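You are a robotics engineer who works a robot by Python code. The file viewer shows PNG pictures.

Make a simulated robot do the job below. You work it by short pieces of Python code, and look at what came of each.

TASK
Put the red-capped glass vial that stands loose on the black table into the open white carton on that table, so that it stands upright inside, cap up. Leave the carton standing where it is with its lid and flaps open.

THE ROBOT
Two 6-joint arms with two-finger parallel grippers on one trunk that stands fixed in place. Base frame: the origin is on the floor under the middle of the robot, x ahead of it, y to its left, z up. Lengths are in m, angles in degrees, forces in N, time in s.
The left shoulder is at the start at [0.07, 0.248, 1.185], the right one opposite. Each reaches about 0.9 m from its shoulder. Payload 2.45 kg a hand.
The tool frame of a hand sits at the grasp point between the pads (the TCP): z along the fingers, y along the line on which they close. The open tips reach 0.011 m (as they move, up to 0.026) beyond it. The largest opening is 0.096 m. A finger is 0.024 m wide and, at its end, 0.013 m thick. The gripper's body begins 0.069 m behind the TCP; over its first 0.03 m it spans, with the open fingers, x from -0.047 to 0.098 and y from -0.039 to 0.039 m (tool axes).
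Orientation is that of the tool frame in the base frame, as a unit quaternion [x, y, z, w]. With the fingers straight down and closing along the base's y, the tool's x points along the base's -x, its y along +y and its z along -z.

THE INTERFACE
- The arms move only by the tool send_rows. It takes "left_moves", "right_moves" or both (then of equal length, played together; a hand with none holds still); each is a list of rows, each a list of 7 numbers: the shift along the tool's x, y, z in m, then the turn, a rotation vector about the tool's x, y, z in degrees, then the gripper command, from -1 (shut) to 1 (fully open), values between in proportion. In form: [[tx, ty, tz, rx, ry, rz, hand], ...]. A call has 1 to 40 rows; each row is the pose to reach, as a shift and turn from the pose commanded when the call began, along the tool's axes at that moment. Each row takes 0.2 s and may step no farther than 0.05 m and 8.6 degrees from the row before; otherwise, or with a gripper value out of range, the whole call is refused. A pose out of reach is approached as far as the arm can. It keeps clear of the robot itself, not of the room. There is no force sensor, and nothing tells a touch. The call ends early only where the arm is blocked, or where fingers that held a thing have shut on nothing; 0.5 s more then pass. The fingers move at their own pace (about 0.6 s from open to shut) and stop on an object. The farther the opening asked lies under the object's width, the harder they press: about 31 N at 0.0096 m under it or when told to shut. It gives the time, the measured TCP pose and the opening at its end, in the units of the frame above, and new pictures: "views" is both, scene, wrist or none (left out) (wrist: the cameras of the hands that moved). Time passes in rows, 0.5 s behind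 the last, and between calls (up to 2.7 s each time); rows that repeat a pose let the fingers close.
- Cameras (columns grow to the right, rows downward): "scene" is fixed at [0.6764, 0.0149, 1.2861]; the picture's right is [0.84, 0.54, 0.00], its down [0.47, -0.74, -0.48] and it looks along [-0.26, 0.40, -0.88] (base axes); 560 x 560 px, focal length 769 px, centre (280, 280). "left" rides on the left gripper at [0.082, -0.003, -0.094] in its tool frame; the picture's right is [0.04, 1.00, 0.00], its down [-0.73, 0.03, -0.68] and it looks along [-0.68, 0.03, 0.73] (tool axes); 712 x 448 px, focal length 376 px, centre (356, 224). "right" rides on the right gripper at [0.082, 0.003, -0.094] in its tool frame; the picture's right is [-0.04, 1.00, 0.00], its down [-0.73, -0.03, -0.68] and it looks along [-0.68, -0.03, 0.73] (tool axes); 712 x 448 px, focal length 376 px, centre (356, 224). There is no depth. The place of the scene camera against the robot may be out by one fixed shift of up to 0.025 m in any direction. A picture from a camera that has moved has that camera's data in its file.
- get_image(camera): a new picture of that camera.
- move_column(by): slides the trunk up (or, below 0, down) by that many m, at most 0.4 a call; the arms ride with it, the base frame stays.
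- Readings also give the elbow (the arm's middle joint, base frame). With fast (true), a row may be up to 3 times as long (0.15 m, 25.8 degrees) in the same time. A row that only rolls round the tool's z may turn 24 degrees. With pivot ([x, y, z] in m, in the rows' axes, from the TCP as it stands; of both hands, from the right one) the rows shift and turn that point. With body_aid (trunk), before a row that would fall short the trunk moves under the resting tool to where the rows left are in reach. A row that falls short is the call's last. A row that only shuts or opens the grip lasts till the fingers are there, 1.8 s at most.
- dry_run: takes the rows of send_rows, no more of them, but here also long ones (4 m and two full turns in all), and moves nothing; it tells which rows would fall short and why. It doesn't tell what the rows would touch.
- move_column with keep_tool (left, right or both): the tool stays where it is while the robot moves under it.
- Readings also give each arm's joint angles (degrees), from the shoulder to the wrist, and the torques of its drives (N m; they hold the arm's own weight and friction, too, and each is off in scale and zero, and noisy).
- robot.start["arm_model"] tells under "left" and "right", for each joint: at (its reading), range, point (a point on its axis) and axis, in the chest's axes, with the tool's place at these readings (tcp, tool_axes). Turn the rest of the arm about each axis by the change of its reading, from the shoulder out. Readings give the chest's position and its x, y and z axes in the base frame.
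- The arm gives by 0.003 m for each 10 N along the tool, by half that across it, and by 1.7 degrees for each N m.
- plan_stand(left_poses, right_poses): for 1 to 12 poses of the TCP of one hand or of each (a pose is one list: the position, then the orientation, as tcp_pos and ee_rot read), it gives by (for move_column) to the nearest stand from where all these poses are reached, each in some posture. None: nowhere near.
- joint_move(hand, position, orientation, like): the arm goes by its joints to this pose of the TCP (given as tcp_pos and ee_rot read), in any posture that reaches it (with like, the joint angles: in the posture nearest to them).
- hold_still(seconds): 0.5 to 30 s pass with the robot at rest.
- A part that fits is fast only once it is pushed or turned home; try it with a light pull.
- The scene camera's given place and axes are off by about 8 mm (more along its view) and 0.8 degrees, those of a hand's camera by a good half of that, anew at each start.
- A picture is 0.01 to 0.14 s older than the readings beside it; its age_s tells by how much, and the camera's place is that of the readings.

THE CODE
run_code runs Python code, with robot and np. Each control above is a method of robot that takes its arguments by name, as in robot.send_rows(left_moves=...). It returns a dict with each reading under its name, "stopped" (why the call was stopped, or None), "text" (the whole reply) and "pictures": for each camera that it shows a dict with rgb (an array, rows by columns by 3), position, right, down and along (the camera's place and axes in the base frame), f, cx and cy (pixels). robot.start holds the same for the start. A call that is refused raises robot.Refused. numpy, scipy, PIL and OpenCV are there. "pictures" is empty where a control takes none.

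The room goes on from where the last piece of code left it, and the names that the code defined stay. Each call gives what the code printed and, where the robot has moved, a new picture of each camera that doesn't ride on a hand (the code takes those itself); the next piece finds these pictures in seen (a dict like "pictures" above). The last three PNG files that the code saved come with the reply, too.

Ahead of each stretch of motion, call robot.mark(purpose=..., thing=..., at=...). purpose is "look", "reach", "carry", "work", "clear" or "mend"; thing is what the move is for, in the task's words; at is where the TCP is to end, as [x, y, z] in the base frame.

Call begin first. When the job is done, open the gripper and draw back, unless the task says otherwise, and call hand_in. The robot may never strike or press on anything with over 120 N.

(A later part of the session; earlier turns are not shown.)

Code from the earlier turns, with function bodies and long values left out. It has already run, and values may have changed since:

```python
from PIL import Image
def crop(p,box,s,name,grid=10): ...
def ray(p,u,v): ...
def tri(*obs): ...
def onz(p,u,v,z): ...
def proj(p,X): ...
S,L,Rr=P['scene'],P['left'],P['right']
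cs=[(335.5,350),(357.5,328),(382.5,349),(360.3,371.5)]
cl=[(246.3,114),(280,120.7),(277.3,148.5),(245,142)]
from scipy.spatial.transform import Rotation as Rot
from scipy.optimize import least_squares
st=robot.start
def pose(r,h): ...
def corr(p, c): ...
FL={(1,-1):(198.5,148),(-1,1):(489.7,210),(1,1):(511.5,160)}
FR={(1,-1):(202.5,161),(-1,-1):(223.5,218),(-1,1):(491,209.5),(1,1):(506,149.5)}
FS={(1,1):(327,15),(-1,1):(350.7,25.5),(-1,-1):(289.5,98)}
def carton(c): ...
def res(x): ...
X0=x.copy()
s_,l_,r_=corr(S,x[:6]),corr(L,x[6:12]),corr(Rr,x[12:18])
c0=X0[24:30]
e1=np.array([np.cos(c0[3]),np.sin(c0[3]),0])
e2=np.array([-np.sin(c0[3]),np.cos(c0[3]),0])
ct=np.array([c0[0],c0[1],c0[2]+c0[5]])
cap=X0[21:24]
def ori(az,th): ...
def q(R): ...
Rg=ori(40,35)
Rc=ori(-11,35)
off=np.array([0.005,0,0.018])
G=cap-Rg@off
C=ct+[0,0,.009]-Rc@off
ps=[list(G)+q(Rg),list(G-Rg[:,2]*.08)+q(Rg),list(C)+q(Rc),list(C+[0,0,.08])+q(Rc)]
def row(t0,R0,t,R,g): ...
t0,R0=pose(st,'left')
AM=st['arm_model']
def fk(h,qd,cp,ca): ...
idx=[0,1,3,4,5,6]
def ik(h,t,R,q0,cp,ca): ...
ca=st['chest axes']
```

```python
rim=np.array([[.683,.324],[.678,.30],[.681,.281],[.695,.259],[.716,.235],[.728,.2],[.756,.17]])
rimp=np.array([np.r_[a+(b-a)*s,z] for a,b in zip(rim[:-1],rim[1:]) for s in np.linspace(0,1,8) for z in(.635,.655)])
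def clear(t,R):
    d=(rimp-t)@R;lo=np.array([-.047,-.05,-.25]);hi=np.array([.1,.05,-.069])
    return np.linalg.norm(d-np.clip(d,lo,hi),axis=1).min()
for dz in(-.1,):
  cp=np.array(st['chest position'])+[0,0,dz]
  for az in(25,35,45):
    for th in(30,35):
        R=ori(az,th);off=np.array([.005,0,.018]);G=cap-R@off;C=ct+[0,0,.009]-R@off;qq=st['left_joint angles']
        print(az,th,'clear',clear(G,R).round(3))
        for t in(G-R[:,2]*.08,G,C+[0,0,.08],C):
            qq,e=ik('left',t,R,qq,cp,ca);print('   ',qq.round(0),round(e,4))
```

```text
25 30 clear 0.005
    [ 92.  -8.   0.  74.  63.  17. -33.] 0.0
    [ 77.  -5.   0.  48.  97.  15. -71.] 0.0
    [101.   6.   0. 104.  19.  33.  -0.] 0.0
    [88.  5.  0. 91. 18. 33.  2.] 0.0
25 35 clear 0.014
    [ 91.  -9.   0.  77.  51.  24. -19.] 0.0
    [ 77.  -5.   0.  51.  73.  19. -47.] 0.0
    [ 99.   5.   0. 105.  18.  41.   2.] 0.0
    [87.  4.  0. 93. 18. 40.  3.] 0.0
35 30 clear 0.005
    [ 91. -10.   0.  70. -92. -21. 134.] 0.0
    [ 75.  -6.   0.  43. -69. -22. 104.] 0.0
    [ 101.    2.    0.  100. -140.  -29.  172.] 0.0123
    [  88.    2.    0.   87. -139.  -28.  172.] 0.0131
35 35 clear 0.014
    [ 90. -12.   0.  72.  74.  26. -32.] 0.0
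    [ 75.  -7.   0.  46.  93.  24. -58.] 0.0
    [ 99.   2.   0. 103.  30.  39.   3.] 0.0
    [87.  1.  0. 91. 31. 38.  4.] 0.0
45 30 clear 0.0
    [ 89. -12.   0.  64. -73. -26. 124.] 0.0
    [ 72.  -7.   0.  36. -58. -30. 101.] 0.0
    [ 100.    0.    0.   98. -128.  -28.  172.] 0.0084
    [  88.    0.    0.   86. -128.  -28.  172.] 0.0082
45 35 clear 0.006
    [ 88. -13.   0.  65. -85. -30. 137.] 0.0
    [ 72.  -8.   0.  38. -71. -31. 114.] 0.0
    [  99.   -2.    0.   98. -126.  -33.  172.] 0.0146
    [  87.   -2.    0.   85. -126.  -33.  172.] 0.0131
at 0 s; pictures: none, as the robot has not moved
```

```python
cp=np.array(st['chest position'])+[0,0,-.1]
for az in(20,28,34):
    for th in(40,43):
        R=ori(az,th);G=cap-R@off;C=ct+[0,0,.009]-R@off;qq=[91,-9,0,77,51,24,-19]
        print(az,th,'clear',clear(G,R).round(3),'cam low',(C+R@[.098,0,-.069]-ct).round(3))
        for t in(G-R[:,2]*.08,G,C+[0,0,.08],C):
            qq,e=ik('left',t,R,qq,cp,ca);print('   ',qq.round(0),round(e,4))
Rg=ori(28,40);G=cap-Rg@off;PG=G-Rg[:,2]*.09
q1,_=ik('left',PG,Rg,[91,-9,0,77,51,24,-19],cp,ca);q0=np.array(st['left_joint angles'])
for s in np.linspace(0,1,11):
    t,R,pts=fk('left',q0+(q1-q0)*s,cp,ca);print(round(s,1),t,R[:,2],R[:,1],clear(t,R).round(3))
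```

```text
20 40 clear 0.02 cam low [-0.119 -0.043  0.016]
    [90. -9.  0. 81. 36. 32. -8.] 0.0
    [ 77.  -5.   0.  55.  48.  23. -26.] 0.0
    [ 97.   6.   0. 107.  12.  50.   2.] 0.0
    [85.  5.  0. 94. 12. 48.  4.] 0.0
20 43 clear 0.025 cam low [-0.12  -0.044  0.009]
    [89. -9.  0. 81. 34. 37. -6.] 0.0
    [ 76.  -6.   0.  56.  43.  27. -22.] 0.0
    [ 96.   6.   0. 107.  13.  54.   3.] 0.0
    [84.  5.  0. 94. 13. 53.  4.] 0.0
28 40 clear 0.024 cam low [-0.112 -0.06   0.016]
    [ 89. -11.   0.  77.  52.  31. -15.] 0.0
    [ 76.  -7.   0.  52.  66.  25. -37.] 0.0
    [ 97.   3.   0. 106.  22.  48.   4.] 0.0
    [85.  2.  0. 93. 22. 47.  5.] 0.0
28 43 clear 0.029 cam low [-0.112 -0.06   0.009]
    [ 88. -12.   0.  78.  50.  36. -12.] 0.0
    [ 75.  -7.   0.  52.  61.  28. -31.] 0.0
    [ 96.   2.   0. 106.  22.  52.   5.] 0.0
    [84.  2.  0. 93. 23. 51.  5.] 0.0
34 40 clear 0.023 cam low [-0.105 -0.071  0.016]
    [ 89. -13.   0.  74.  65.  32. -22.] 0.0
    [ 74.  -8.   0.  48.  78.  28. -44.] 0.0
    [ 97.   1.   0. 104.  29.  46.   5.] 0.0
    [85.  0.  0. 91. 30. 45.  5.] 0.0
34 43 clear 0.028 cam low [-0.106 -0.071  0.009]
    [ 87. -14.   0.  74.  62.  36. -18.] 0.0
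    [ 74.  -8.   0.  48.  73.  31. -39.] 0.0
    [ 96.  -0.   0. 105.  30.  50.   6.] 0.0
    [84. -0.  0. 91. 30. 49.  5.] 0.0
0.0 [0.4208 0.4256 0.7008] [ 0.0036  0.0004 -1.    ] [-0.0003  1.      0.0004] 0.25
0.1 [0.4406 0.4081 0.6922] [ 0.0053 -0.0355 -0.9994] [-0.0563  0.9978 -0.0358] 0.225
0.2 [0.4667 0.389  0.6825] [ 0.04   -0.0611 -0.9974] [-0.1099  0.9918 -0.0652] 0.196
0.3 [0.4974 0.3689 0.6718] [ 0.1011 -0.0717 -0.9923] [-0.1578  0.9836 -0.0872] 0.166
0.4 [0.5303 0.3484 0.6607] [ 0.1805 -0.0649 -0.9815] [-0.1994  0.9747 -0.1011] 0.136
0.5 [0.563  0.3276 0.6497] [ 0.2695 -0.0399 -0.9622] [-0.2363  0.9659 -0.1062] 0.111
0.6 [0.5932 0.3065 0.6394] [ 0.3592  0.0025 -0.9333] [-0.272   0.9569 -0.1021] 0.091
0.7 [0.6182 0.2848 0.6297] [ 0.441   0.0605 -0.8955] [-0.3103  0.9465 -0.0889] 0.075
0.8 [0.6361 0.2624 0.6205] [ 0.5072  0.1318 -0.8517] [-0.3549  0.9325 -0.0671] 0.066
0.9 [0.6449 0.2389 0.6113] [ 0.5512  0.2134 -0.8067] [-0.408   0.9122 -0.0374] 0.066
1.0 [0.6431 0.2141 0.6014] [ 0.5676  0.3018 -0.7661] [-0.4695  0.883   0.    ] 0.079
at 0 s; pictures: none, as the robot has not moved
```

```python
VIAL='red-capped glass vial'
robot.mark(purpose='reach',thing=VIAL,at=[float(v) for v in G])
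r=robot.move_column(by=-0.1);print(r['text'])
def snap(r,c):
    g=robot.get_image(camera=c);p=g['pictures'][c];p['cam']=c
    if c!='scene': p['tcp'],p['R']=pose(g if c+'_tcp_pos' in g else r,c);p['w']=r[c+'_width']
    return p
L1=snap(r,'left');R1=snap(r,'right')
Image.fromarray(L1['rgb']).save('a.png');Image.fromarray(R1['rgb']).save('b.png')
cp=np.array(r['chest position']);ca=r['chest axes'];t0,R0=pose(r,'left');q0=np.array(r['left_joint angles'])
q1,_=ik('left',PG,Rg,[91,-9,0,77,51,24,-19],cp,ca)
ta,Ra,_=fk('left',q0,cp,ca);print(ta-t0)
def gw(w): return w/0.096*2-1
N=16;rows=[]
for i in range(1,N+1):
    s=(1-np.cos(np.pi*i/N))/2;t,R,_=fk('left',q0+(q1-q0)*s,cp,ca)
    rows.append(row(t0,R0,t+(t0-ta)*(1-s),R,gw(.096+(.045-.096)*s)))
C=ct+[0,0,.009]-Rg@off
print(robot.dry_run(left_moves=rows+[row(t0,R0,t,Rg,0) for t in(G,C+[0,0,.08],C)])['text'])
```

```text
time: 1.8
left_tcp_pos: [0.4253, 0.4263, 0.6998]
left_ee_rot: [0.0, 1.0, -0.001, -0.001]
left_width: 0.0959
left_joint angles: [119.9, 39.3, 0.0, 113.6, -89.2, -18.3, 53.8]
left_joint torques: [14.83, -4.58, -0.13, -2.86, -0.01, -0.19, 0.26]
left_elbow: [0.3361, 0.4855, 1.2021]
right_tcp_pos: [0.6462, 0.0209, 0.6164]
right_ee_rot: [0.001, 1.0, -0.002, -0.002]
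right_width: 0.0958
right_joint angles: [77.6, -23.5, 0.0, 24.3, -6.1, -54.4, 26.6]
right_joint torques: [26.76, -2.45, -1.12, -7.06, -0.19, -0.03, -0.18]
right_elbow: [0.4022, -0.0956, 0.9813]
trunk travel left (down, up): [-0.569, 0.271]
chest position: [0.0039, 0.0019, 1.0854]
chest axes: [[1.0, 0.0, -0.004], [0.0, 1.0, -0.0019], [0.004, 0.0019, 1.0]]
[-0.0044 -0.0015  0.0025]
left hand would fall short: row 7 (row 7: the arm can't take that pose from this posture; short by 0.02 m and 3.0 degrees; another posture of the arm reaches the last pose; with body_aid the robot looks for a place from which the rows are in reach)
at 2 s; pictures: scene, a.png, b.png
```

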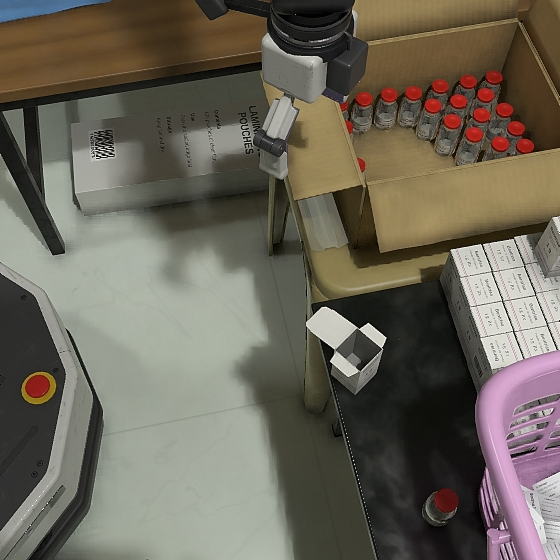

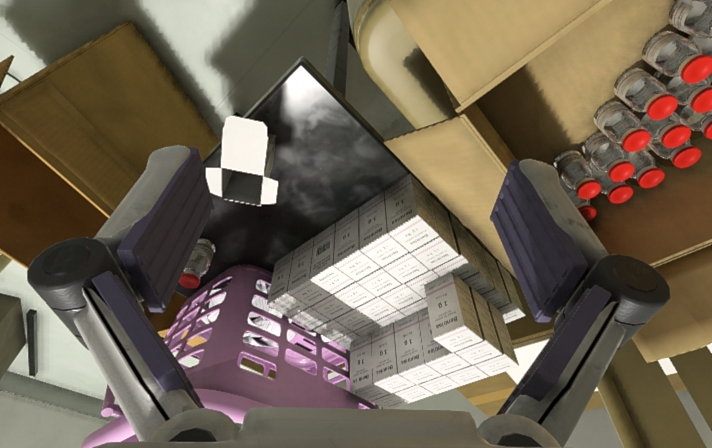

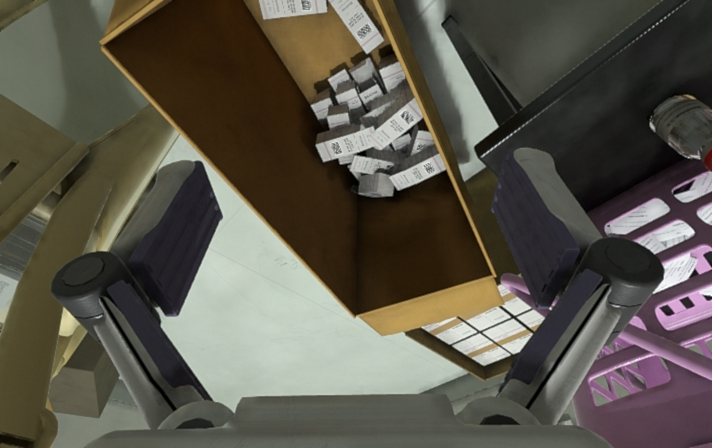

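```python
def sm(s): s=np.clip(s,0,1);return (1-np.cos(np.pi*s))/2
def mk(N,a,b):
    rows=[];PP=[]
    for i in range(1,N+1):
        u=i/N;s=sm(u);w=np.full(7,s);w[5]=sm(u/a);w[4]=w[6]=sm((u-b)/(1-b))
        t,R,_=fk('left',q0+(q1-q0)*w,cp,ca);t=t+(t0-ta)*(1-sm((u-b)/(1-b)))
        rows.append(row(t0,R0,t,R,gw(.096+(.045-.096)*s)));PP.append((t,R))
    return rows,PP
for N,a,b in((18,.7,.25),(18,.8,.3),(20,1,.3),(20,1,.2),(24,1,0)):
    rows,PP=mk(N,a,b)
    print(N,a,b,'clear',min(clear(*p) for p in PP).round(3),'maxturn',max(np.degrees(Rot.from_matrix(p[1].T@k[1]).magnitude()) for p,k in zip(PP[:-1],PP[1:])).round(1))
    print(robot.dry_run(left_moves=rows+[row(t0,R0,t,Rg,0) for t in(G,C+[0,0,.08],C)])['text'])
    print(np.array([np.r_[p[0],p[1][:,2]] for p in PP[1::2]]).round(3))
```

```text
18 0.7 0.25 clear 0.064 maxturn 7.3
every row is in reach
[[ 0.437  0.419  0.697  0.033 -0.021 -0.999]
 [ 0.47   0.397  0.691  0.108 -0.085 -0.991]
 [ 0.513  0.355  0.683  0.198 -0.189 -0.962]
 [ 0.568  0.303  0.674  0.335 -0.272 -0.902]
 [ 0.63   0.262  0.665  0.529 -0.235 -0.815]
 [ 0.668  0.243  0.651  0.662 -0.056 -0.747]
 [ 0.668  0.232  0.627  0.655  0.143 -0.742]
 [ 0.652  0.22   0.609  0.598  0.264 -0.757]
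 [ 0.643  0.214  0.601  0.568  0.302 -0.766]]
18 0.8 0.3 clear 0.062 maxturn 8.0
every row is in reach
[[ 0.436  0.421  0.697  0.026 -0.011 -1.   ]
 [ 0.465  0.404  0.69   0.085 -0.047 -0.995]
 [ 0.505  0.369  0.679  0.159 -0.121 -0.98 ]
 [ 0.551  0.316  0.665  0.253 -0.213 -0.944]
 [ 0.609  0.262  0.653  0.428 -0.236 -0.872]
 [ 0.658  0.232  0.643  0.612 -0.108 -0.784]
 [ 0.669  0.224  0.628  0.663  0.108 -0.741]
 [ 0.653  0.218  0.609  0.603  0.256 -0.756]
 [ 0.643  0.214  0.601  0.568  0.302 -0.766]]
20 1 0.3 clear 0.058 maxturn 6.8
every row is in reach
[[ 0.432  0.424  0.698  0.014  0.001 -1.   ]
 [ 0.453  0.417  0.692  0.047  0.    -0.999]
 [ 0.484  0.398  0.681  0.096 -0.015 -0.995]
 [ 0.519  0.363  0.666  0.145 -0.061 -0.988]
 [ 0.559  0.313  0.648  0.231 -0.117 -0.966]
 [ 0.605  0.263  0.632  0.378 -0.124 -0.918]
 [ 0.642  0.231  0.621  0.526 -0.033 -0.85 ]
 [ 0.654  0.219  0.612  0.594  0.124 -0.795]
 [ 0.648  0.215  0.605  0.584  0.254 -0.771]
 [ 0.643  0.214  0.601  0.568  0.302 -0.766]]
20 1 0.2 clear 0.061 maxturn 5.8
every row is in reach
[[ 0.432  0.424  0.698  0.014  0.001 -1.   ]
 [ 0.453  0.417  0.692  0.047  0.    -0.999]
 [ 0.482  0.397  0.681  0.085 -0.022 -0.996]
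 [ 0.517  0.362  0.666  0.142 -0.063 -0.988]
 [ 0.563  0.318  0.649  0.254 -0.09  -0.963]
 [ 0.609  0.276  0.633  0.402 -0.06  -0.914]
 [ 0.641  0.246  0.622  0.525  0.039 -0.85 ]
 [ 0.651  0.228  0.612  0.578  0.167 -0.799]
 [ 0.647  0.218  0.604  0.576  0.266 -0.773]
 [ 0.643  0.214  0.601  0.568  0.302 -0.766]]
24 1 0 clear 0.064 maxturn 4.1
every row is in reach
[[ 0.428  0.423  0.698  0.001 -0.007 -1.   ]
 [ 0.438  0.415  0.694  0.001 -0.025 -1.   ]
 [ 0.456  0.4    0.687  0.019 -0.049 -0.999]
 [ 0.486  0.38   0.677  0.07  -0.068 -0.995]
 [ 0.524  0.355  0.663  0.158 -0.067 -0.985]
 [ 0.566  0.328  0.649  0.271 -0.038 -0.962]
 [ 0.603  0.301  0.636  0.386  0.02  -0.922]
 [ 0.629  0.274  0.625  0.477  0.096 -0.874]
 [ 0.643  0.25   0.616  0.534  0.175 -0.827]
 [ 0.646  0.231  0.608  0.56   0.243 -0.792]
 [ 0.644  0.218  0.603  0.567  0.287 -0.772]
 [ 0.643  0.214  0.601  0.568  0.302 -0.766]]
at 2 s; pictures: scene
```

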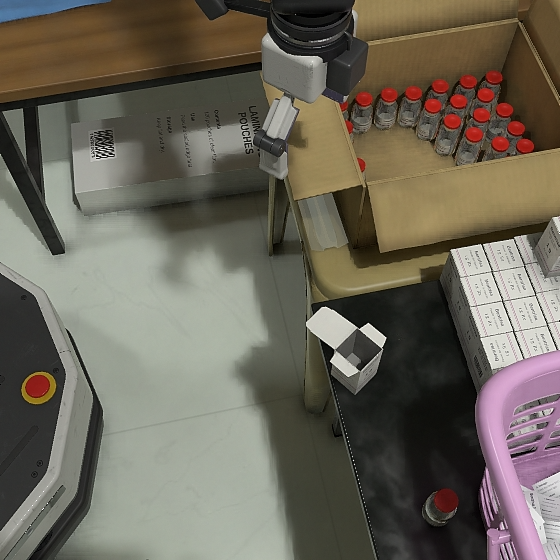

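```python
rows,PP=mk(20,1,.2)
robot.mark(purpose='reach',thing=VIAL,at=[float(v) for v in G])
r=robot.send_rows(left_moves=rows,views='none');print(r['text'])
L2=snap(r,'left');R2=snap(r,'right')
Image.fromarray(L2['rgb']).resize((1424,896),Image.BICUBIC).save('a.png');Image.fromarray(R2['rgb']).save('b.png')
print(PG,q(Rg),proj(corr(L2,X0[6:12]),cap),proj(corr(L2,X0[6:12]),[cap[0],cap[1],.46]))
```

```text
time: 7.3
left_tcp_pos: [0.6421, 0.2146, 0.6018]
left_ee_rot: [-0.225, 0.913, 0.082, 0.331]
left_width: 0.0453
left_joint angles: [91.8, -12.4, 0.0, 81.8, 49.1, 32.8, -11.1]
left_joint torques: [20.93, 0.42, 0.16, -4.8, -0.08, 0.58, 0.26]
left_elbow: [0.4375, 0.1662, 1.0627]
right_tcp_pos: [0.646, 0.0213, 0.6159]
right_ee_rot: [0.0, 1.0, -0.002, -0.002]
right_width: 0.0958
right_joint angles: [78.2, -23.7, 0.0, 25.3, -6.0, -54.0, 26.8]
right_joint torques: [27.01, -2.72, -1.21, -6.56, -0.14, 0.06, -0.16]
right_elbow: [0.4018, -0.0962, 0.9848]
left joints allow a turn about the tool's z of: [160.0, -180.0]
trunk travel left (down, up): [-0.569, 0.271]
chest position: [0.0048, -0.0, 1.0831]
chest axes: [[1.0, 0.0, -0.0047], [0.0, 1.0, -0.0006], [0.0047, 0.0006, 1.0]]
[0.6431 0.2141 0.6014] [np.float64(-0.22733222010154672), np.float64(0.9117797339616576), np.float64(0.08274216140661583), np.float64(0.33186068336920016)] [357.1786  63.9816] [359.6849 -32.4087]
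at 7 s; pictures: scene, a.png, b.png
```

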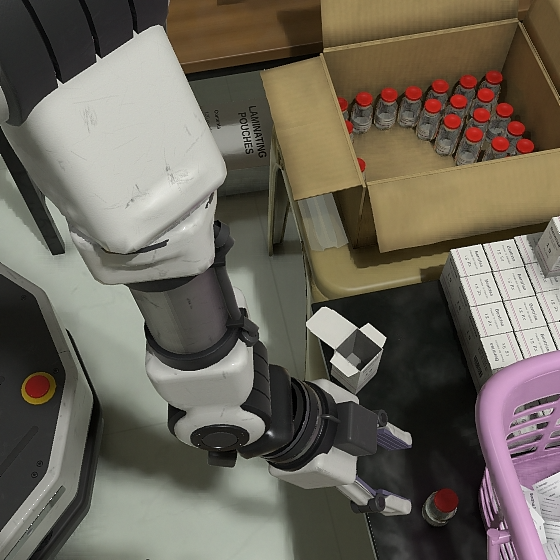

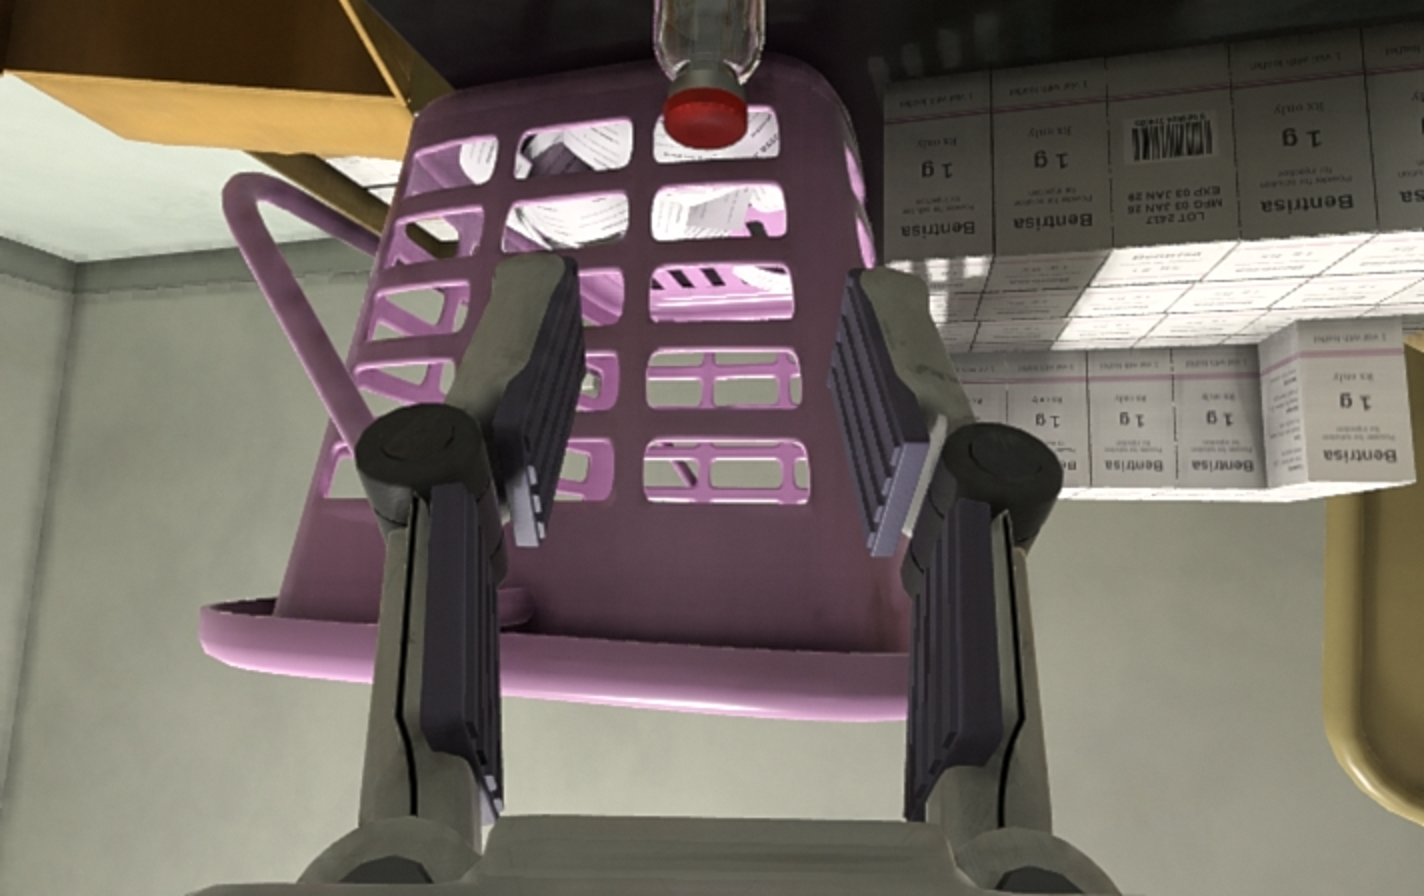

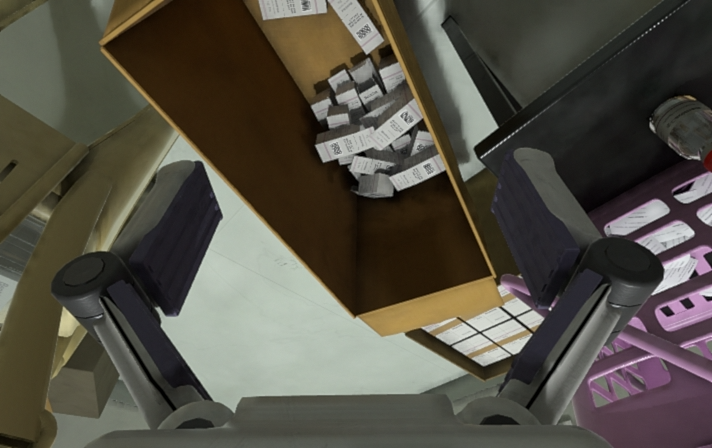

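```python
S2=seen['scene']
def sheet(ims,name,cols):
    w=max(i.width for i in ims);h=max(i.height for i in ims);W=Image.new('RGB',(w*cols,h*((len(ims)+cols-1)//cols)))
    for k,i in enumerate(ims): W.paste(i,(w*(k%cols),h*(k//cols)))
    W.save(name)
def cr(p,b,s): return crop(p,b,s,'/tmp/t.jpg')
sheet([cr(L2,(315,0,395,80),8),cr(S2,(355,405,435,525),6),cr(L1,(200,135,285,215),8),cr(L1,(160,225,240,305),8)],'a.png',2)
crop(L2,(230,110,490,300),5,'b.png')
```

```text
at 7 s; pictures: a.png, b.png
```

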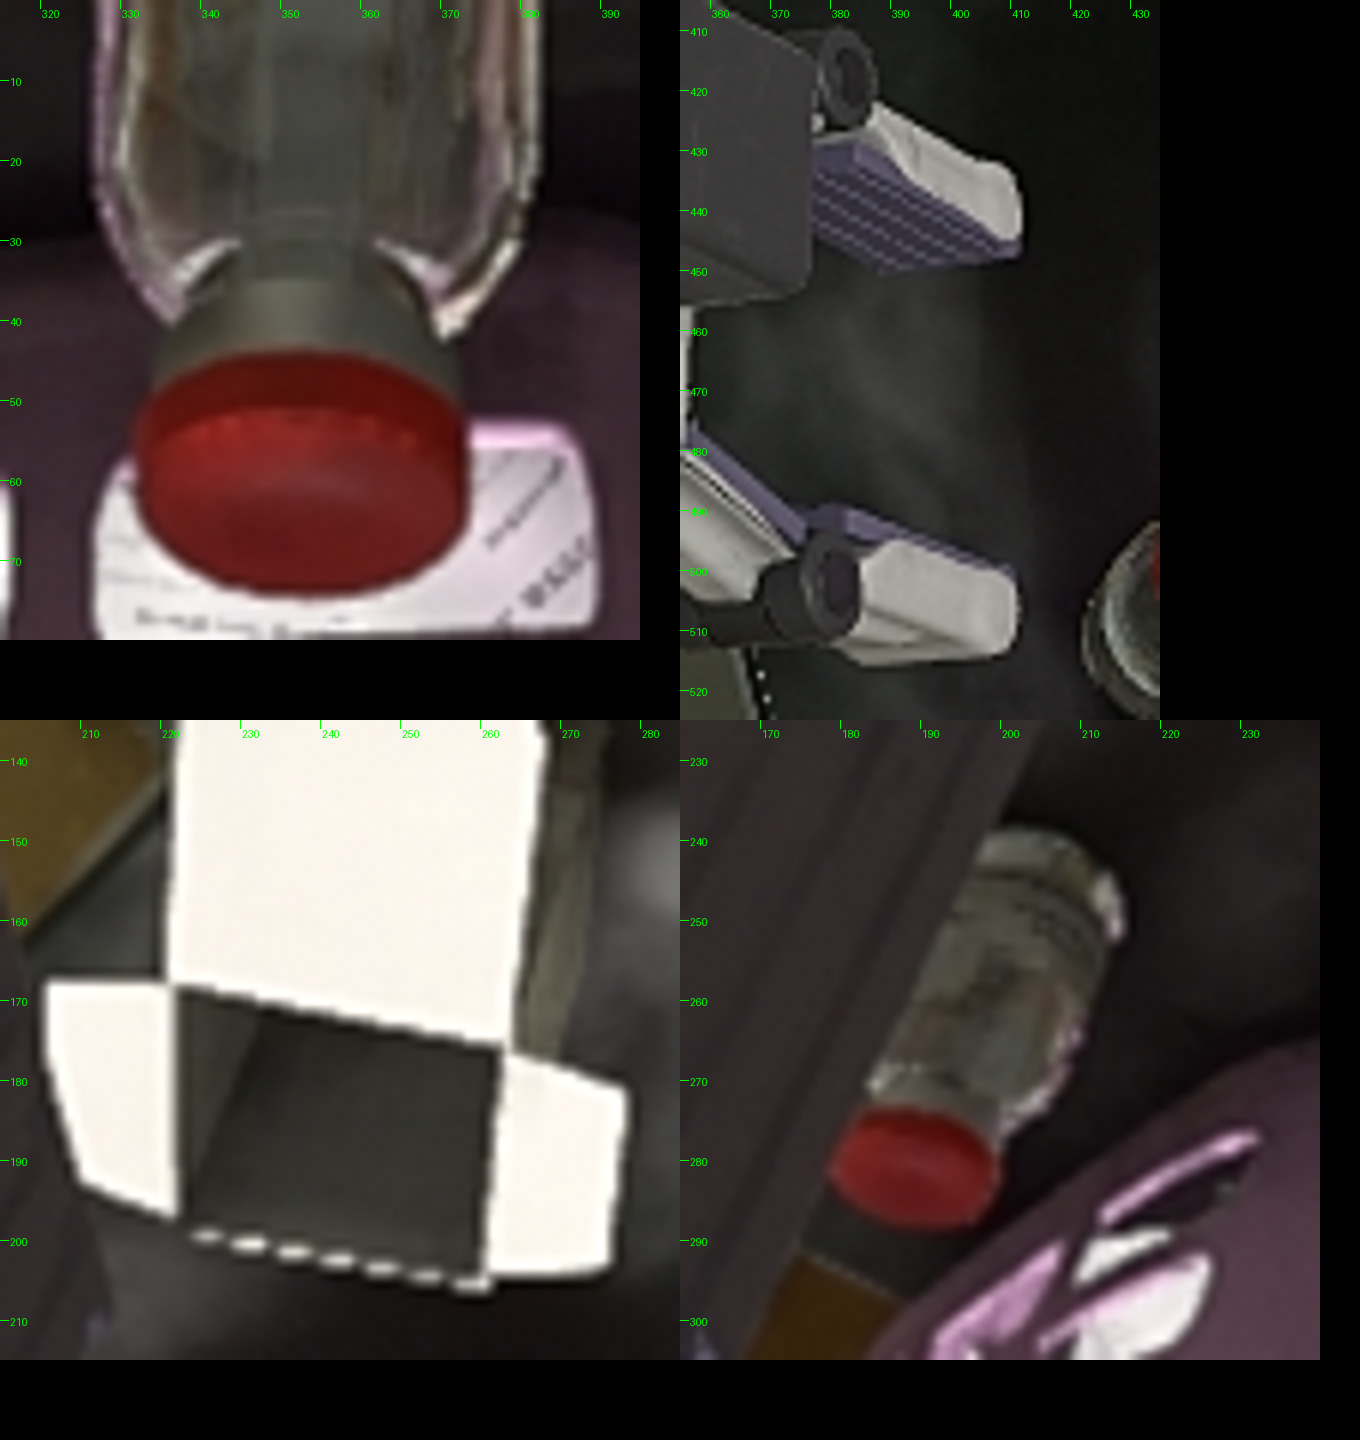

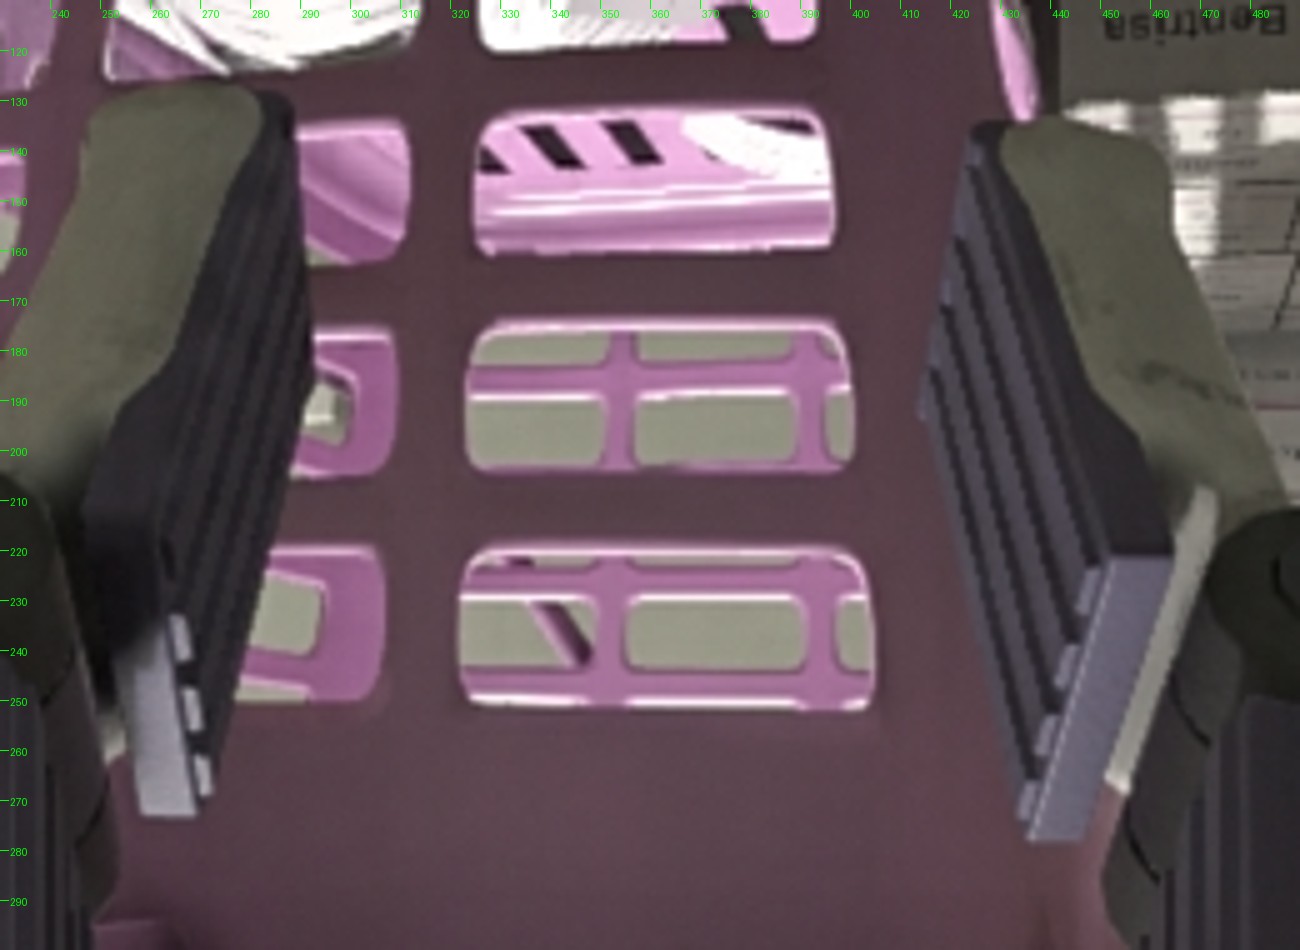

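```python
FL2={(1,-1):(288.5,129),(-1,-1):(293,187),(-1,1):(413.5,192),(1,1):(424,135)}
FS2={(-1,1):(411.5,447.5),(1,1):(389.5,450.3),(-1,-1):(411,499.3)}
def capw(c,X,D): return c['f']*D/((X-c['position'])@c['along'])
def res2(x):
    o=[res(x[:37])];s=corr(S,x[:6]);l1=corr(L1,x[6:12]);l2=corr(L2,x[6:12]);cap=x[21:24];top,bot=carton(x[24:30])
    fg=np.array([x[18],x[19]-.048+L2['w']/2,x[37]]);D=x[38]
    for cam,F in((l2,FL2),(s,FS2)):
        for (a,b),uv in F.items(): o.append((proj(cam,L2['tcp']+L2['R']@(fg*[a,b,1]))-uv)/1.3)
    o+=[proj(l1,cap)-(189,282),(proj(l2,cap)-(352.7,63))/1.3,[(capw(l2,cap,D)-42)/.6,(capw(s,cap,D)-24)/.6]]
    for t,a in zip(top,[(221,167.8),(263.3,176),(260.5,206),(222.3,198.5)]): o.append((proj(l1,t)-a)/.8)
    return np.concatenate(o)
f=least_squares(res2,np.r_[X0,.024,.023],x_scale=.01);x=f.x;sd=np.sqrt(np.diag(np.linalg.inv(f.jac.T@f.jac)))
print(f.cost);print(x[:6],x[6:12],x[18:21],sep='\n');print('cap',x[21:24],sd[21:24]);print('carton',x[24:30],sd[24:30]);print(x[37:],sd[37:]);print(f.fun[-28:].round(1))
X1=x.copy();cap=x[21:24].copy()
print('cap in tool',L2['R'].T@(cap-L2['tcp']))
l2=corr(L2,x[6:12]);s_=corr(S,x[:6])
# rim: meet rays with the vertical plane through its outer edge
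A,B=onz(s_,479,440,.655),onz(s_,515,555,.655);n=np.cross(B-A,[0,0,1]);n/=np.linalg.norm(n)
for uv in[(440,327),(440,359),(356,323),(356,355),(260,318),(260,348)]:
    o,d=ray(l2,*uv);X=o+d*((A-o)@n)/(d@n);print(uv,X,Rg.T@(X-(cap-Rg@off)))
```

```text
32.05778299859913
[-0.0121  0.006   0.0259  0.0088 -0.0021 -0.0033]
[ 0.0014  0.0037  0.0079  0.001   0.001  -0.002 ]
[0.0119 0.0485 0.0092]
cap [0.7036 0.2451 0.5146] [0.0011 0.0008 0.0013]
carton [ 0.5561  0.3317  0.4582 -0.192   0.0352  0.0649] [0.0008 0.0007 0.0021 0.0075 0.0003 0.0012]
[0.0224 0.0223] [0.0013 0.0003]
[ 0.1  0.6  0.6 -0.2  1.4 -0.8  1.4 -0.   0.3 -0.6 -0.4 -0.2  0.4  0.1
  0.4  0.5  0.6 -0.2  0.7 -1.2  0.4 -0.1  0.1 -0.5  0.3  0.2 -0.9  0.9]
cap in tool [ 0.0033 -0.0016  0.1109]
(440, 327) [0.6762 0.2798 0.6477] [-0.0745  0.0435 -0.0891]
(440, 359) [0.6762 0.2798 0.6619] [-0.0837  0.0435 -0.1   ]
(356, 323) [0.7034 0.2506 0.6481] [-0.0827  0.005  -0.0828]
(356, 355) [0.7031 0.2509 0.6631] [-0.0923  0.0054 -0.0944]
(260, 318) [0.7382 0.2132 0.6485] [-0.093  -0.0445 -0.0746]
(260, 348) [0.7376 0.2139 0.6635] [-0.1025 -0.0435 -0.0862]
at 7 s; pictures: none, as the robot has not moved
```

```python
cmd={'t':PG.copy(),'R':Rg.copy(),'w':.045}
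def path(r,pts,ws):
    rows=[row(cmd['t'],cmd['R'],t,R,gw(w)) for (t,R),w in zip(pts,ws)]
    r=robot.send_rows(left_moves=rows,views='none');cmd.update(t=np.array(pts[-1][0]),R=pts[-1][1],w=ws[-1])
    t,R=pose(r,'left');print('stopped',r['stopped'],'tcp',t,'err',t-cmd['t'],Rot.from_matrix(cmd['R'].T@R).as_rotvec(degrees=True),'w',r['left_width'],r['left_joint angles'])
    return r
def line(r,t,R=None,w=None,N=6):
    R=cmd['R'] if R is None else R;w=cmd['w'] if w is None else w;rv=Rot.from_matrix(cmd['R'].T@R).as_rotvec()
    ss=[sm(i/N) for i in range(1,N+1)]
    return path(r,[(cmd['t']+(t-cmd['t'])*s,cmd['R']@Rot.from_rotvec(rv*s).as_matrix()) for s in ss],[cmd['w']+(w-cmd['w'])*s for s in ss])
off=np.array([.0057,0,.0195]);G=cap-Rg@off
robot.mark(purpose='reach',thing=VIAL,at=[float(v) for v in G])
r=line(r,G-Rg[:,2]*.02,w=.033,N=7)
L3=snap(r,'left');Image.fromarray(L3['rgb']).resize((1424,896),Image.BICUBIC).save('a.png');crop(L3,(270,0,440,200),6,'b.png')
print(proj(corr(L3,X1[6:12]),cap),capw(corr(L3,X1[6:12]),cap,X1[38]))
```

```text
stopped None tcp [0.6843 0.2338 0.5478] err [-0.0007 -0.0014 -0.0007] [-0.3435 -0.2272  0.023 ] w 0.0321 [80.5, -8.1, 0.0, 61.0, 59.3, 28.0, -27.8]
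[352.9989 123.0904] 58.186967940085324
at 9 s; pictures: scene, a.png, b.png
```

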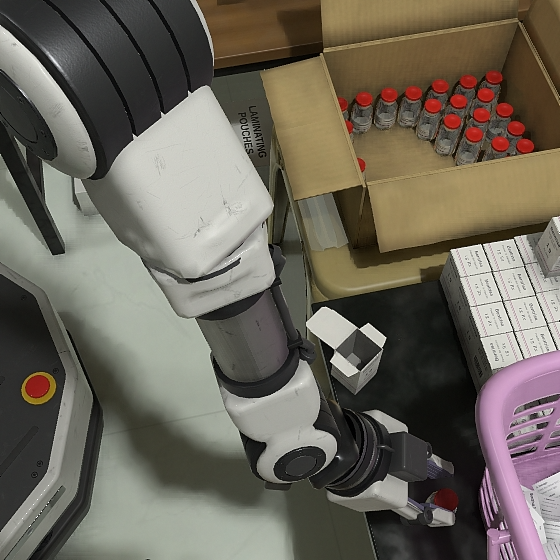

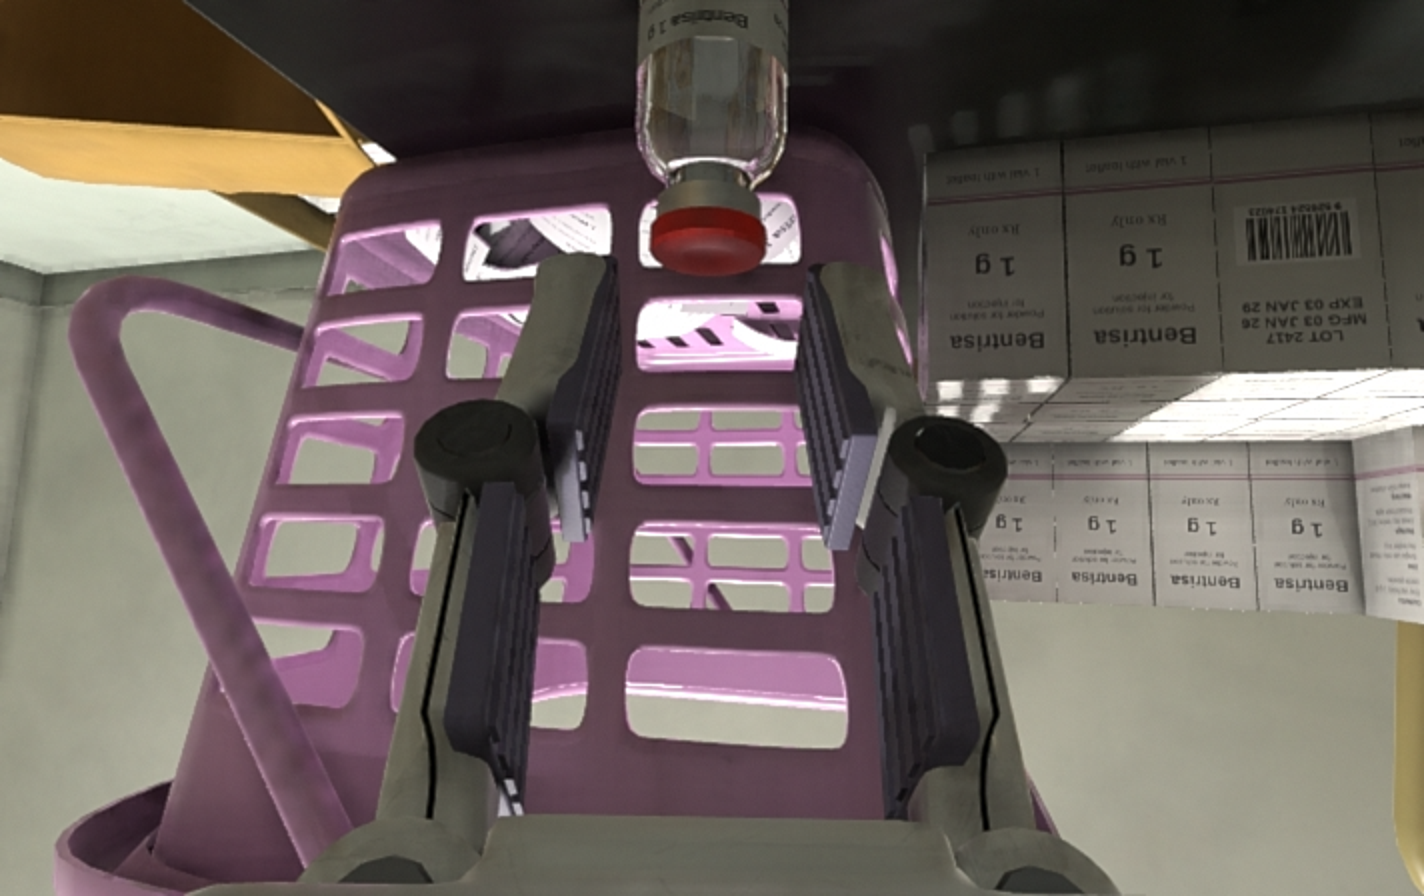

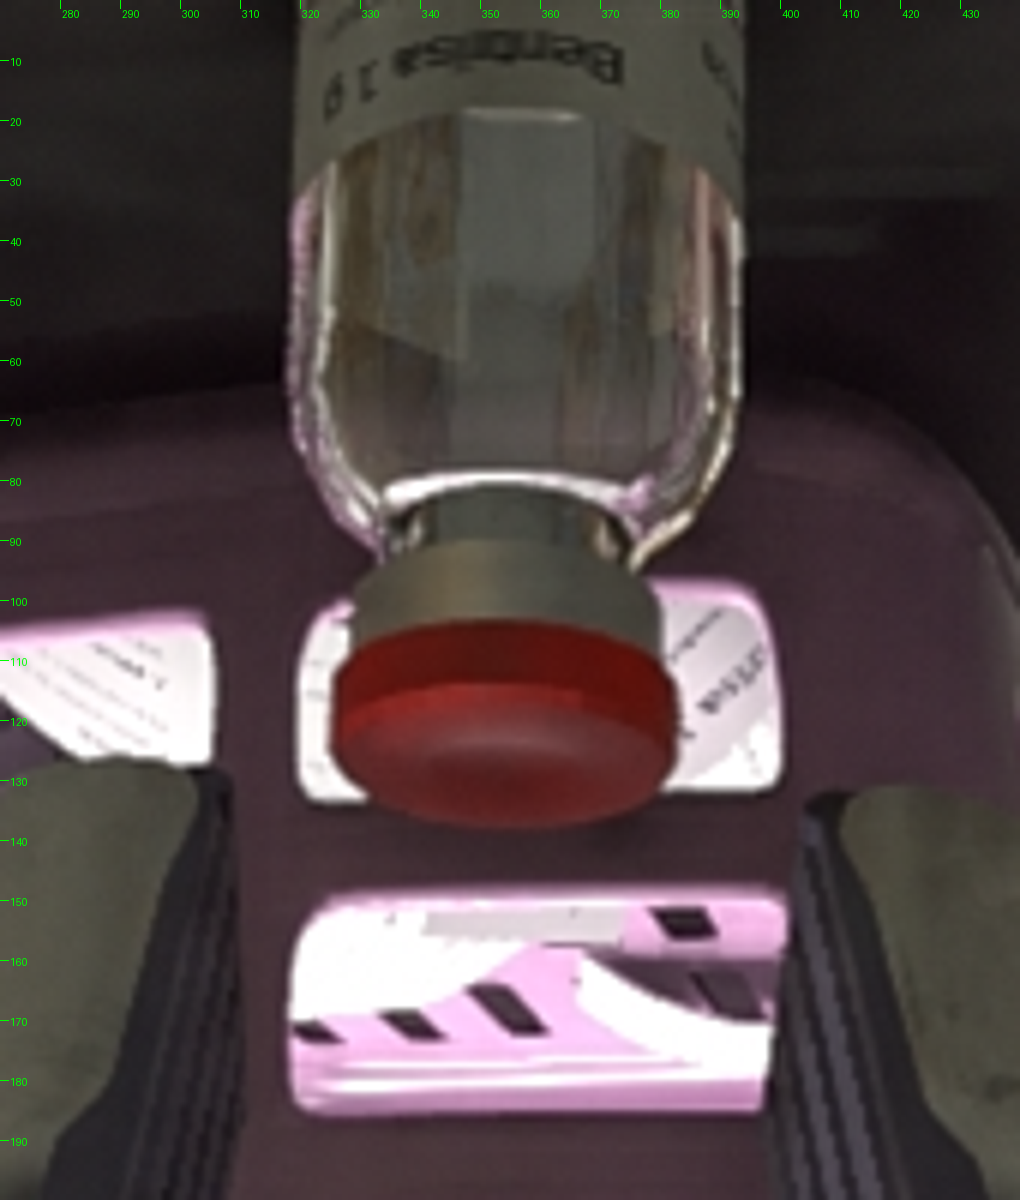

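```python
FL3={(1,-1):(308.3,128.3),(-1,1):(396.5,189.5),(1,1):(404,132.5)}
def res3(x):
    o=[res2(x[:39])];l=corr(L3,x[6:12]);cap=x[21:24]
    fg=np.array([x[18],x[19]-.048+L3['w']/2,x[39]])
    for (a,b),uv in FL3.items(): o.append((proj(l,L3['tcp']+L3['R']@(fg*[a,b,1]))-uv)/1.)
    o+=[(proj(l,cap)-(354.3,126))/1.,[(capw(l,cap,x[38])-58.3)/.6]]
    return np.concatenate(o)
f=least_squares(res3,np.r_[X1,.024],x_scale=.01);x=f.x;sd=np.sqrt(np.diag(np.linalg.inv(f.jac.T@f.jac)))
print(f.cost);print(x[:6],x[6:12],x[18:21],sep='\n');print('cap',x[21:24],sd[21:24]);print('carton',x[24:30],sd[24:30]);print(x[37:],sd[37:]);print(f.fun[-9:].round(1))
X2=x.copy();cap=x[21:24].copy()
print('cap in tool',L3['R'].T@(cap-L3['tcp']))
S3=seen['scene'];crop(S3,(395,440,485,540),10,'a.png')
for b in(-1,1): print(proj(corr(S,x[:6]),L3['tcp']+L3['R']@[-.012,b*.0165,x[39]]))
```

```text
51.18804965841843
[-0.0118  0.0058  0.0258  0.0084 -0.0027 -0.0034]
[ 0.0005  0.0035  0.0076 -0.0004  0.002  -0.0028]
[0.012  0.0484 0.0092]
cap [0.7035 0.2447 0.5155] [0.001  0.0006 0.001 ]
carton [ 0.5562  0.3313  0.4589 -0.1913  0.0352  0.0648] [0.0008 0.0006 0.002  0.0075 0.0003 0.0012]
[0.0224 0.0223 0.0206] [0.0013 0.0002 0.0013]
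[-3.9 -0.  -1.8 -0.1 -1.  -0.2 -0.2 -0.7 -0.1]
cap in tool [0.004  0.0003 0.0389]
[452.6818 512.4585]
[451.6996 476.5911]
at 9 s; pictures: a.png
```

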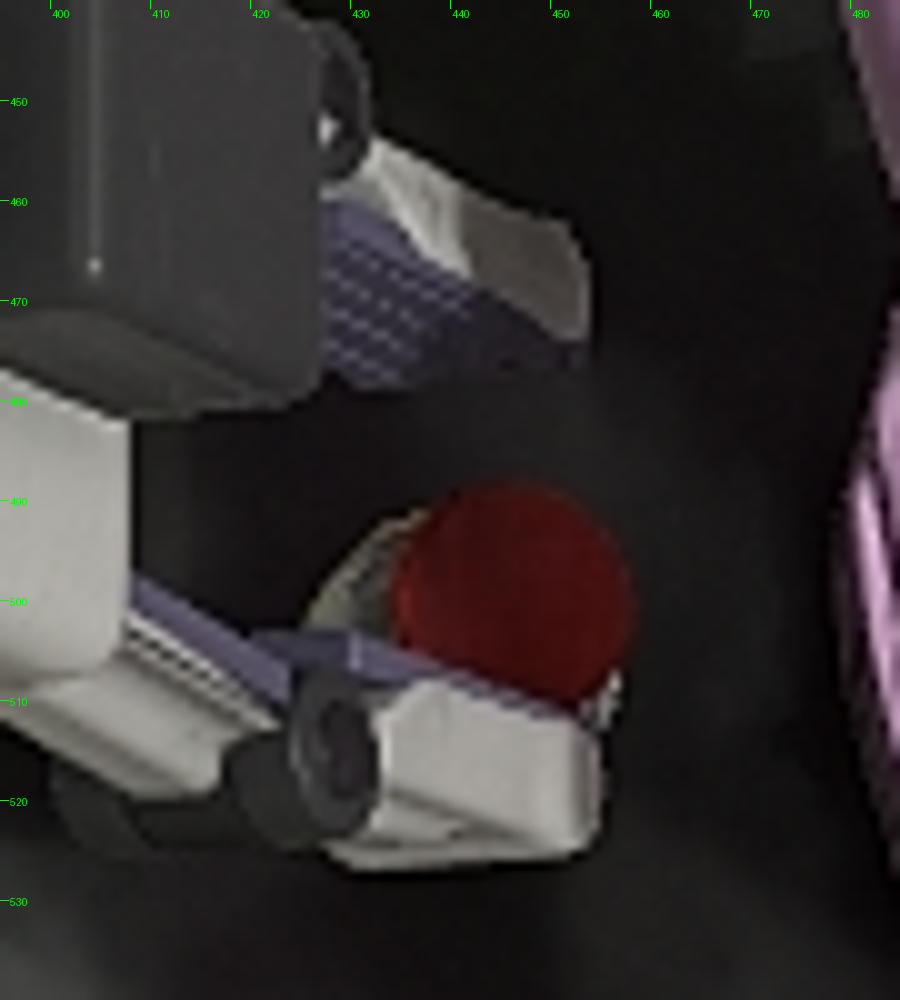

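```python
def camA(p): return np.array([p['right'],p['down'],p['along']]).T
for p in(L,L1,L2,L3): print(p['R'].T@(p['position']-p['tcp']),Rot.from_matrix(p['R'].T@camA(p)).as_rotvec(degrees=True))
g=robot.get_image(camera='left');print(g.keys(),g['text']);p=g['pictures']['left'];print(p['position'],L3['position'],p['along'],L3['along'])
crop(p,(270,0,440,200),6,'b.png')
```

```text
[ 0.0834 -0.0036 -0.0955] [-34.0029 -32.6165  83.3202]
[ 0.0826 -0.003  -0.0926] [-33.9011 -32.6315  83.3731]
[ 0.0832 -0.0047 -0.0948] [-33.9333 -32.7173  83.27  ]
[ 0.0815 -0.003  -0.0954] [-33.9693 -32.4811  83.1496]
dict_keys(['stopped', 'text', 'taken', 'pictures']) taken
[0.5766 0.1725 0.568 ] [0.5766 0.1725 0.568 ] [ 0.86    0.4953 -0.123 ] [ 0.86    0.4953 -0.123 ]
at 9 s; pictures: b.png
```

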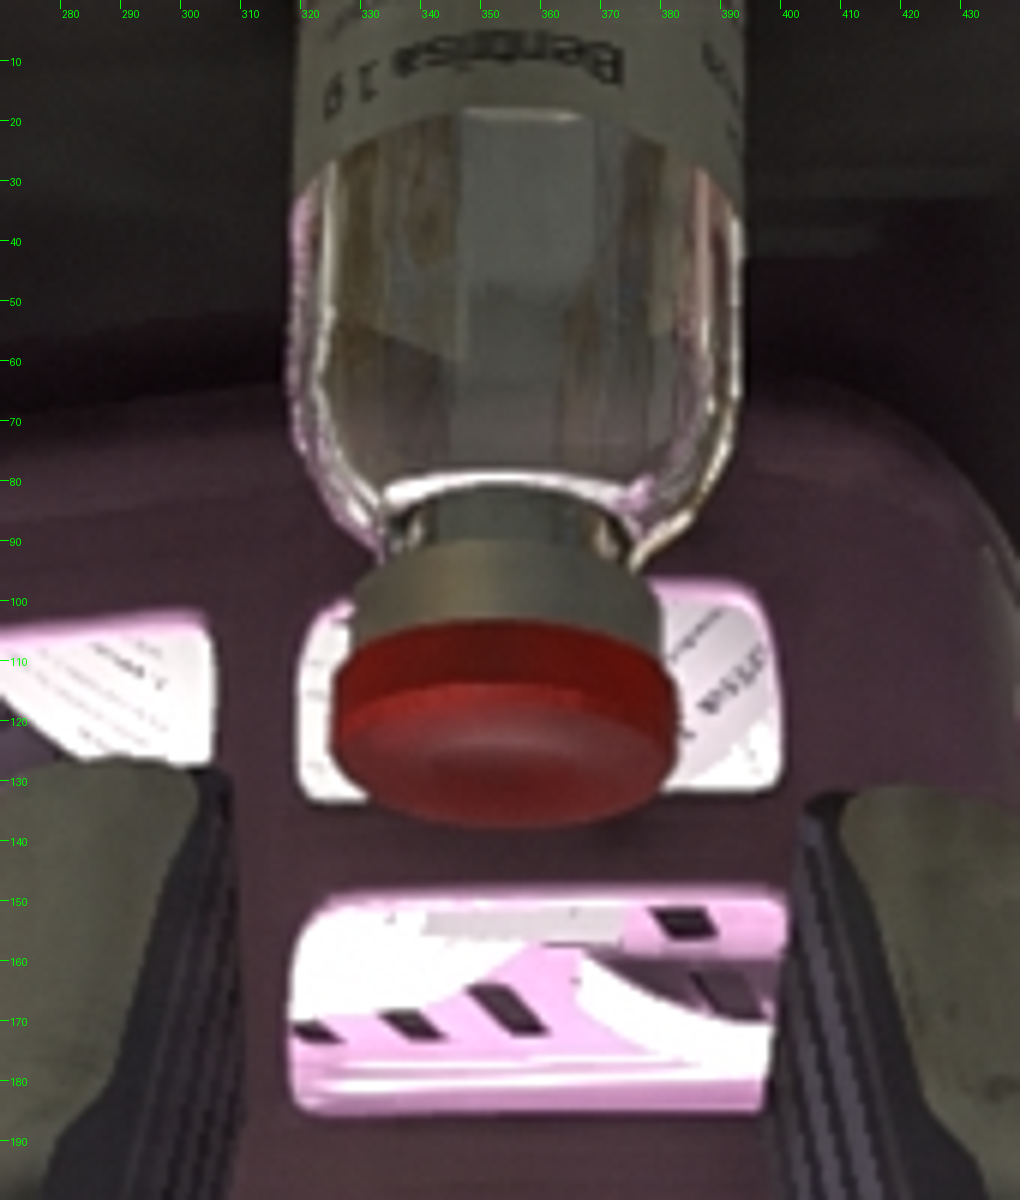

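```python
Ls=[L,L1,L2,L3]
cpos=np.array([.0823,-.0033,-.0943]);cA=Rot.from_matrix([p['R'].T@camA(p) for p in Ls]).mean().as_matrix()
def fromcam(p):
    R=Rot.from_matrix(camA(p)@cA.T).as_matrix();return p['position']-R@cpos,R
for p,c in((L2,PG),(L3,cmd['t'])): print(fromcam(p)[0]-c,p['tcp']-c,Rot.from_matrix(Rg.T@fromcam(p)[1]).as_rotvec(degrees=True))
def best(p):
    t,R=fromcam(p);return (t+p['tcp'])/2,Rot.from_matrix([R,p['R']]).mean().as_matrix()
def lcam(t,R,c):
    A=R@cA;return corr(dict(position=t+R@cpos,right=A[:,0],down=A[:,1],along=A[:,2],f=375.7,cx=356,cy=224),c)
B=[best(p) for p in Ls]
cl1=[(221,167.8),(263.3,176),(260.5,206),(222.3,198.5)]
FS3={(-1,1):(454,476.5),(-1,-1):(454.3,511.5)}
def res4(x):
    s,rr=corr(S,x[:6]),corr(Rr,x[12:18]);fg=x[18:21];cap=x[21:24];top,bot=carton(x[24:30]);D=x[32]
    T=[(t+x[33+3*i:36+3*i],R) for i,(t,R) in enumerate(B[:4])];l=[lcam(t,R,x[6:12]) for t,R in T]
    o=[x[:3]/.016,x[3:6]/.01,x[6:9]/[.003,.003,.005],x[9:12]/.006,x[12:15]/[.003,.003,.005],x[15:18]/.006,(fg-[.012,.048,.011])/[.0005,.001,.0007],x[33:45]/.0006,[(x[31]-x[30]-.0008)/.0005]]
    fgs=[fg,fg,np.array([fg[0],fg[1]-.048+.0225,x[30]]),np.array([fg[0],fg[1]-.048+.016,x[31]])]
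    for cam,i,F,sg in((l[0],0,FL,2),(s,0,FS,2),(l[2],2,FL2,1),(s,2,FS2,1),(l[3],3,FL3,1),(s,3,FS3,1)):
        for (a,b),uv in F.items(): o.append((proj(cam,T[i][0]+T[i][1]@(fgs[i]*[a,b,1]))-uv)/sg)
    for (a,b),uv in FR.items(): o.append((proj(rr,Rr['tcp']+Rr['R']@(fg*[a,b,1]))-uv)/3)
    o+=[(proj(s,cap)-(446.5,500))/.7,proj(l[0],cap)-(213.3,224),(proj(rr,cap)-(638.5,88.7))/1.5,proj(l[1],cap)-(189,282),proj(l[2],cap)-(352.7,63),proj(l[3],cap)-(354.3,126),[(capw(l[2],cap,D)-42)/.6,(capw(s,cap,D)-24)/.6,(capw(l[3],cap,D)-58.3)/.6]]
    vb=np.array([cap[0],cap[1],x[26]]);o+=[(proj(s,vb)-(437.5,510.5))/1.5,(proj(l[0],vb)-(223,199))/2,(proj(rr,vb)-(605,63))/3]
    for t,a,b,c in zip(top,cs,cl,cl1): o+=[(proj(s,t)-a)/.6,(proj(l[0],t)-b)/.8,(proj(l[1],t)-c)/.8]
    for t,a in zip(bot,[(330.7,374.5),(352.7,352.5),(377,372.5),(355.2,395)]): o.append((proj(s,t)-a)/.6)
    return np.concatenate(o)
f=least_squares(res4,np.r_[X2[:30],.023,.024,.0223,np.zeros(12)],x_scale=.01);x=f.x;sd=np.sqrt(np.diag(np.linalg.inv(f.jac.T@f.jac)))
print(f.cost);print(x[:6],x[6:12],x[18:21],sep='\n');print('cap',x[21:24],sd[21:24]);print('carton',x[24:30],sd[24:30]);print(x[30:],sd[30:33])
X4=x.copy();cap=x[21:24].copy();cit=B[3][1].T@(cap-B[3][0]-x[42:45]);print('cap in tool',cit)
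```

```text
[-0.0012 -0.0013  0.0003] [-0.001   0.0005  0.0004] [0.2257 0.0762 0.287 ]
[-0.0011 -0.001   0.0006] [-0.0007 -0.0014 -0.0007] [-0.3781 -0.1694 -0.1412]
21.997046972335248
[-0.0106  0.0051  0.0254  0.0063 -0.005  -0.0046]
[ 0.0003  0.0026  0.0082 -0.0002  0.0005 -0.0027]
[0.012  0.0483 0.0108]
cap [0.7036 0.2442 0.5144] [0.0009 0.0007 0.001 ]
carton [ 0.5561  0.3306  0.4573 -0.1908  0.0352  0.0658] [0.0007 0.0007 0.002  0.0078 0.0003 0.0014]
[ 0.0231  0.0241  0.0222  0.0002 -0.0001  0.0001 -0.0001  0.0001 -0.
 -0.0001 -0.     -0.     -0.0001  0.0001 -0.    ] [0.0009 0.0009 0.0003]
cap in tool [ 0.0051 -0.0005  0.0402]
at 9 s; pictures: none, as the robot has not moved
```

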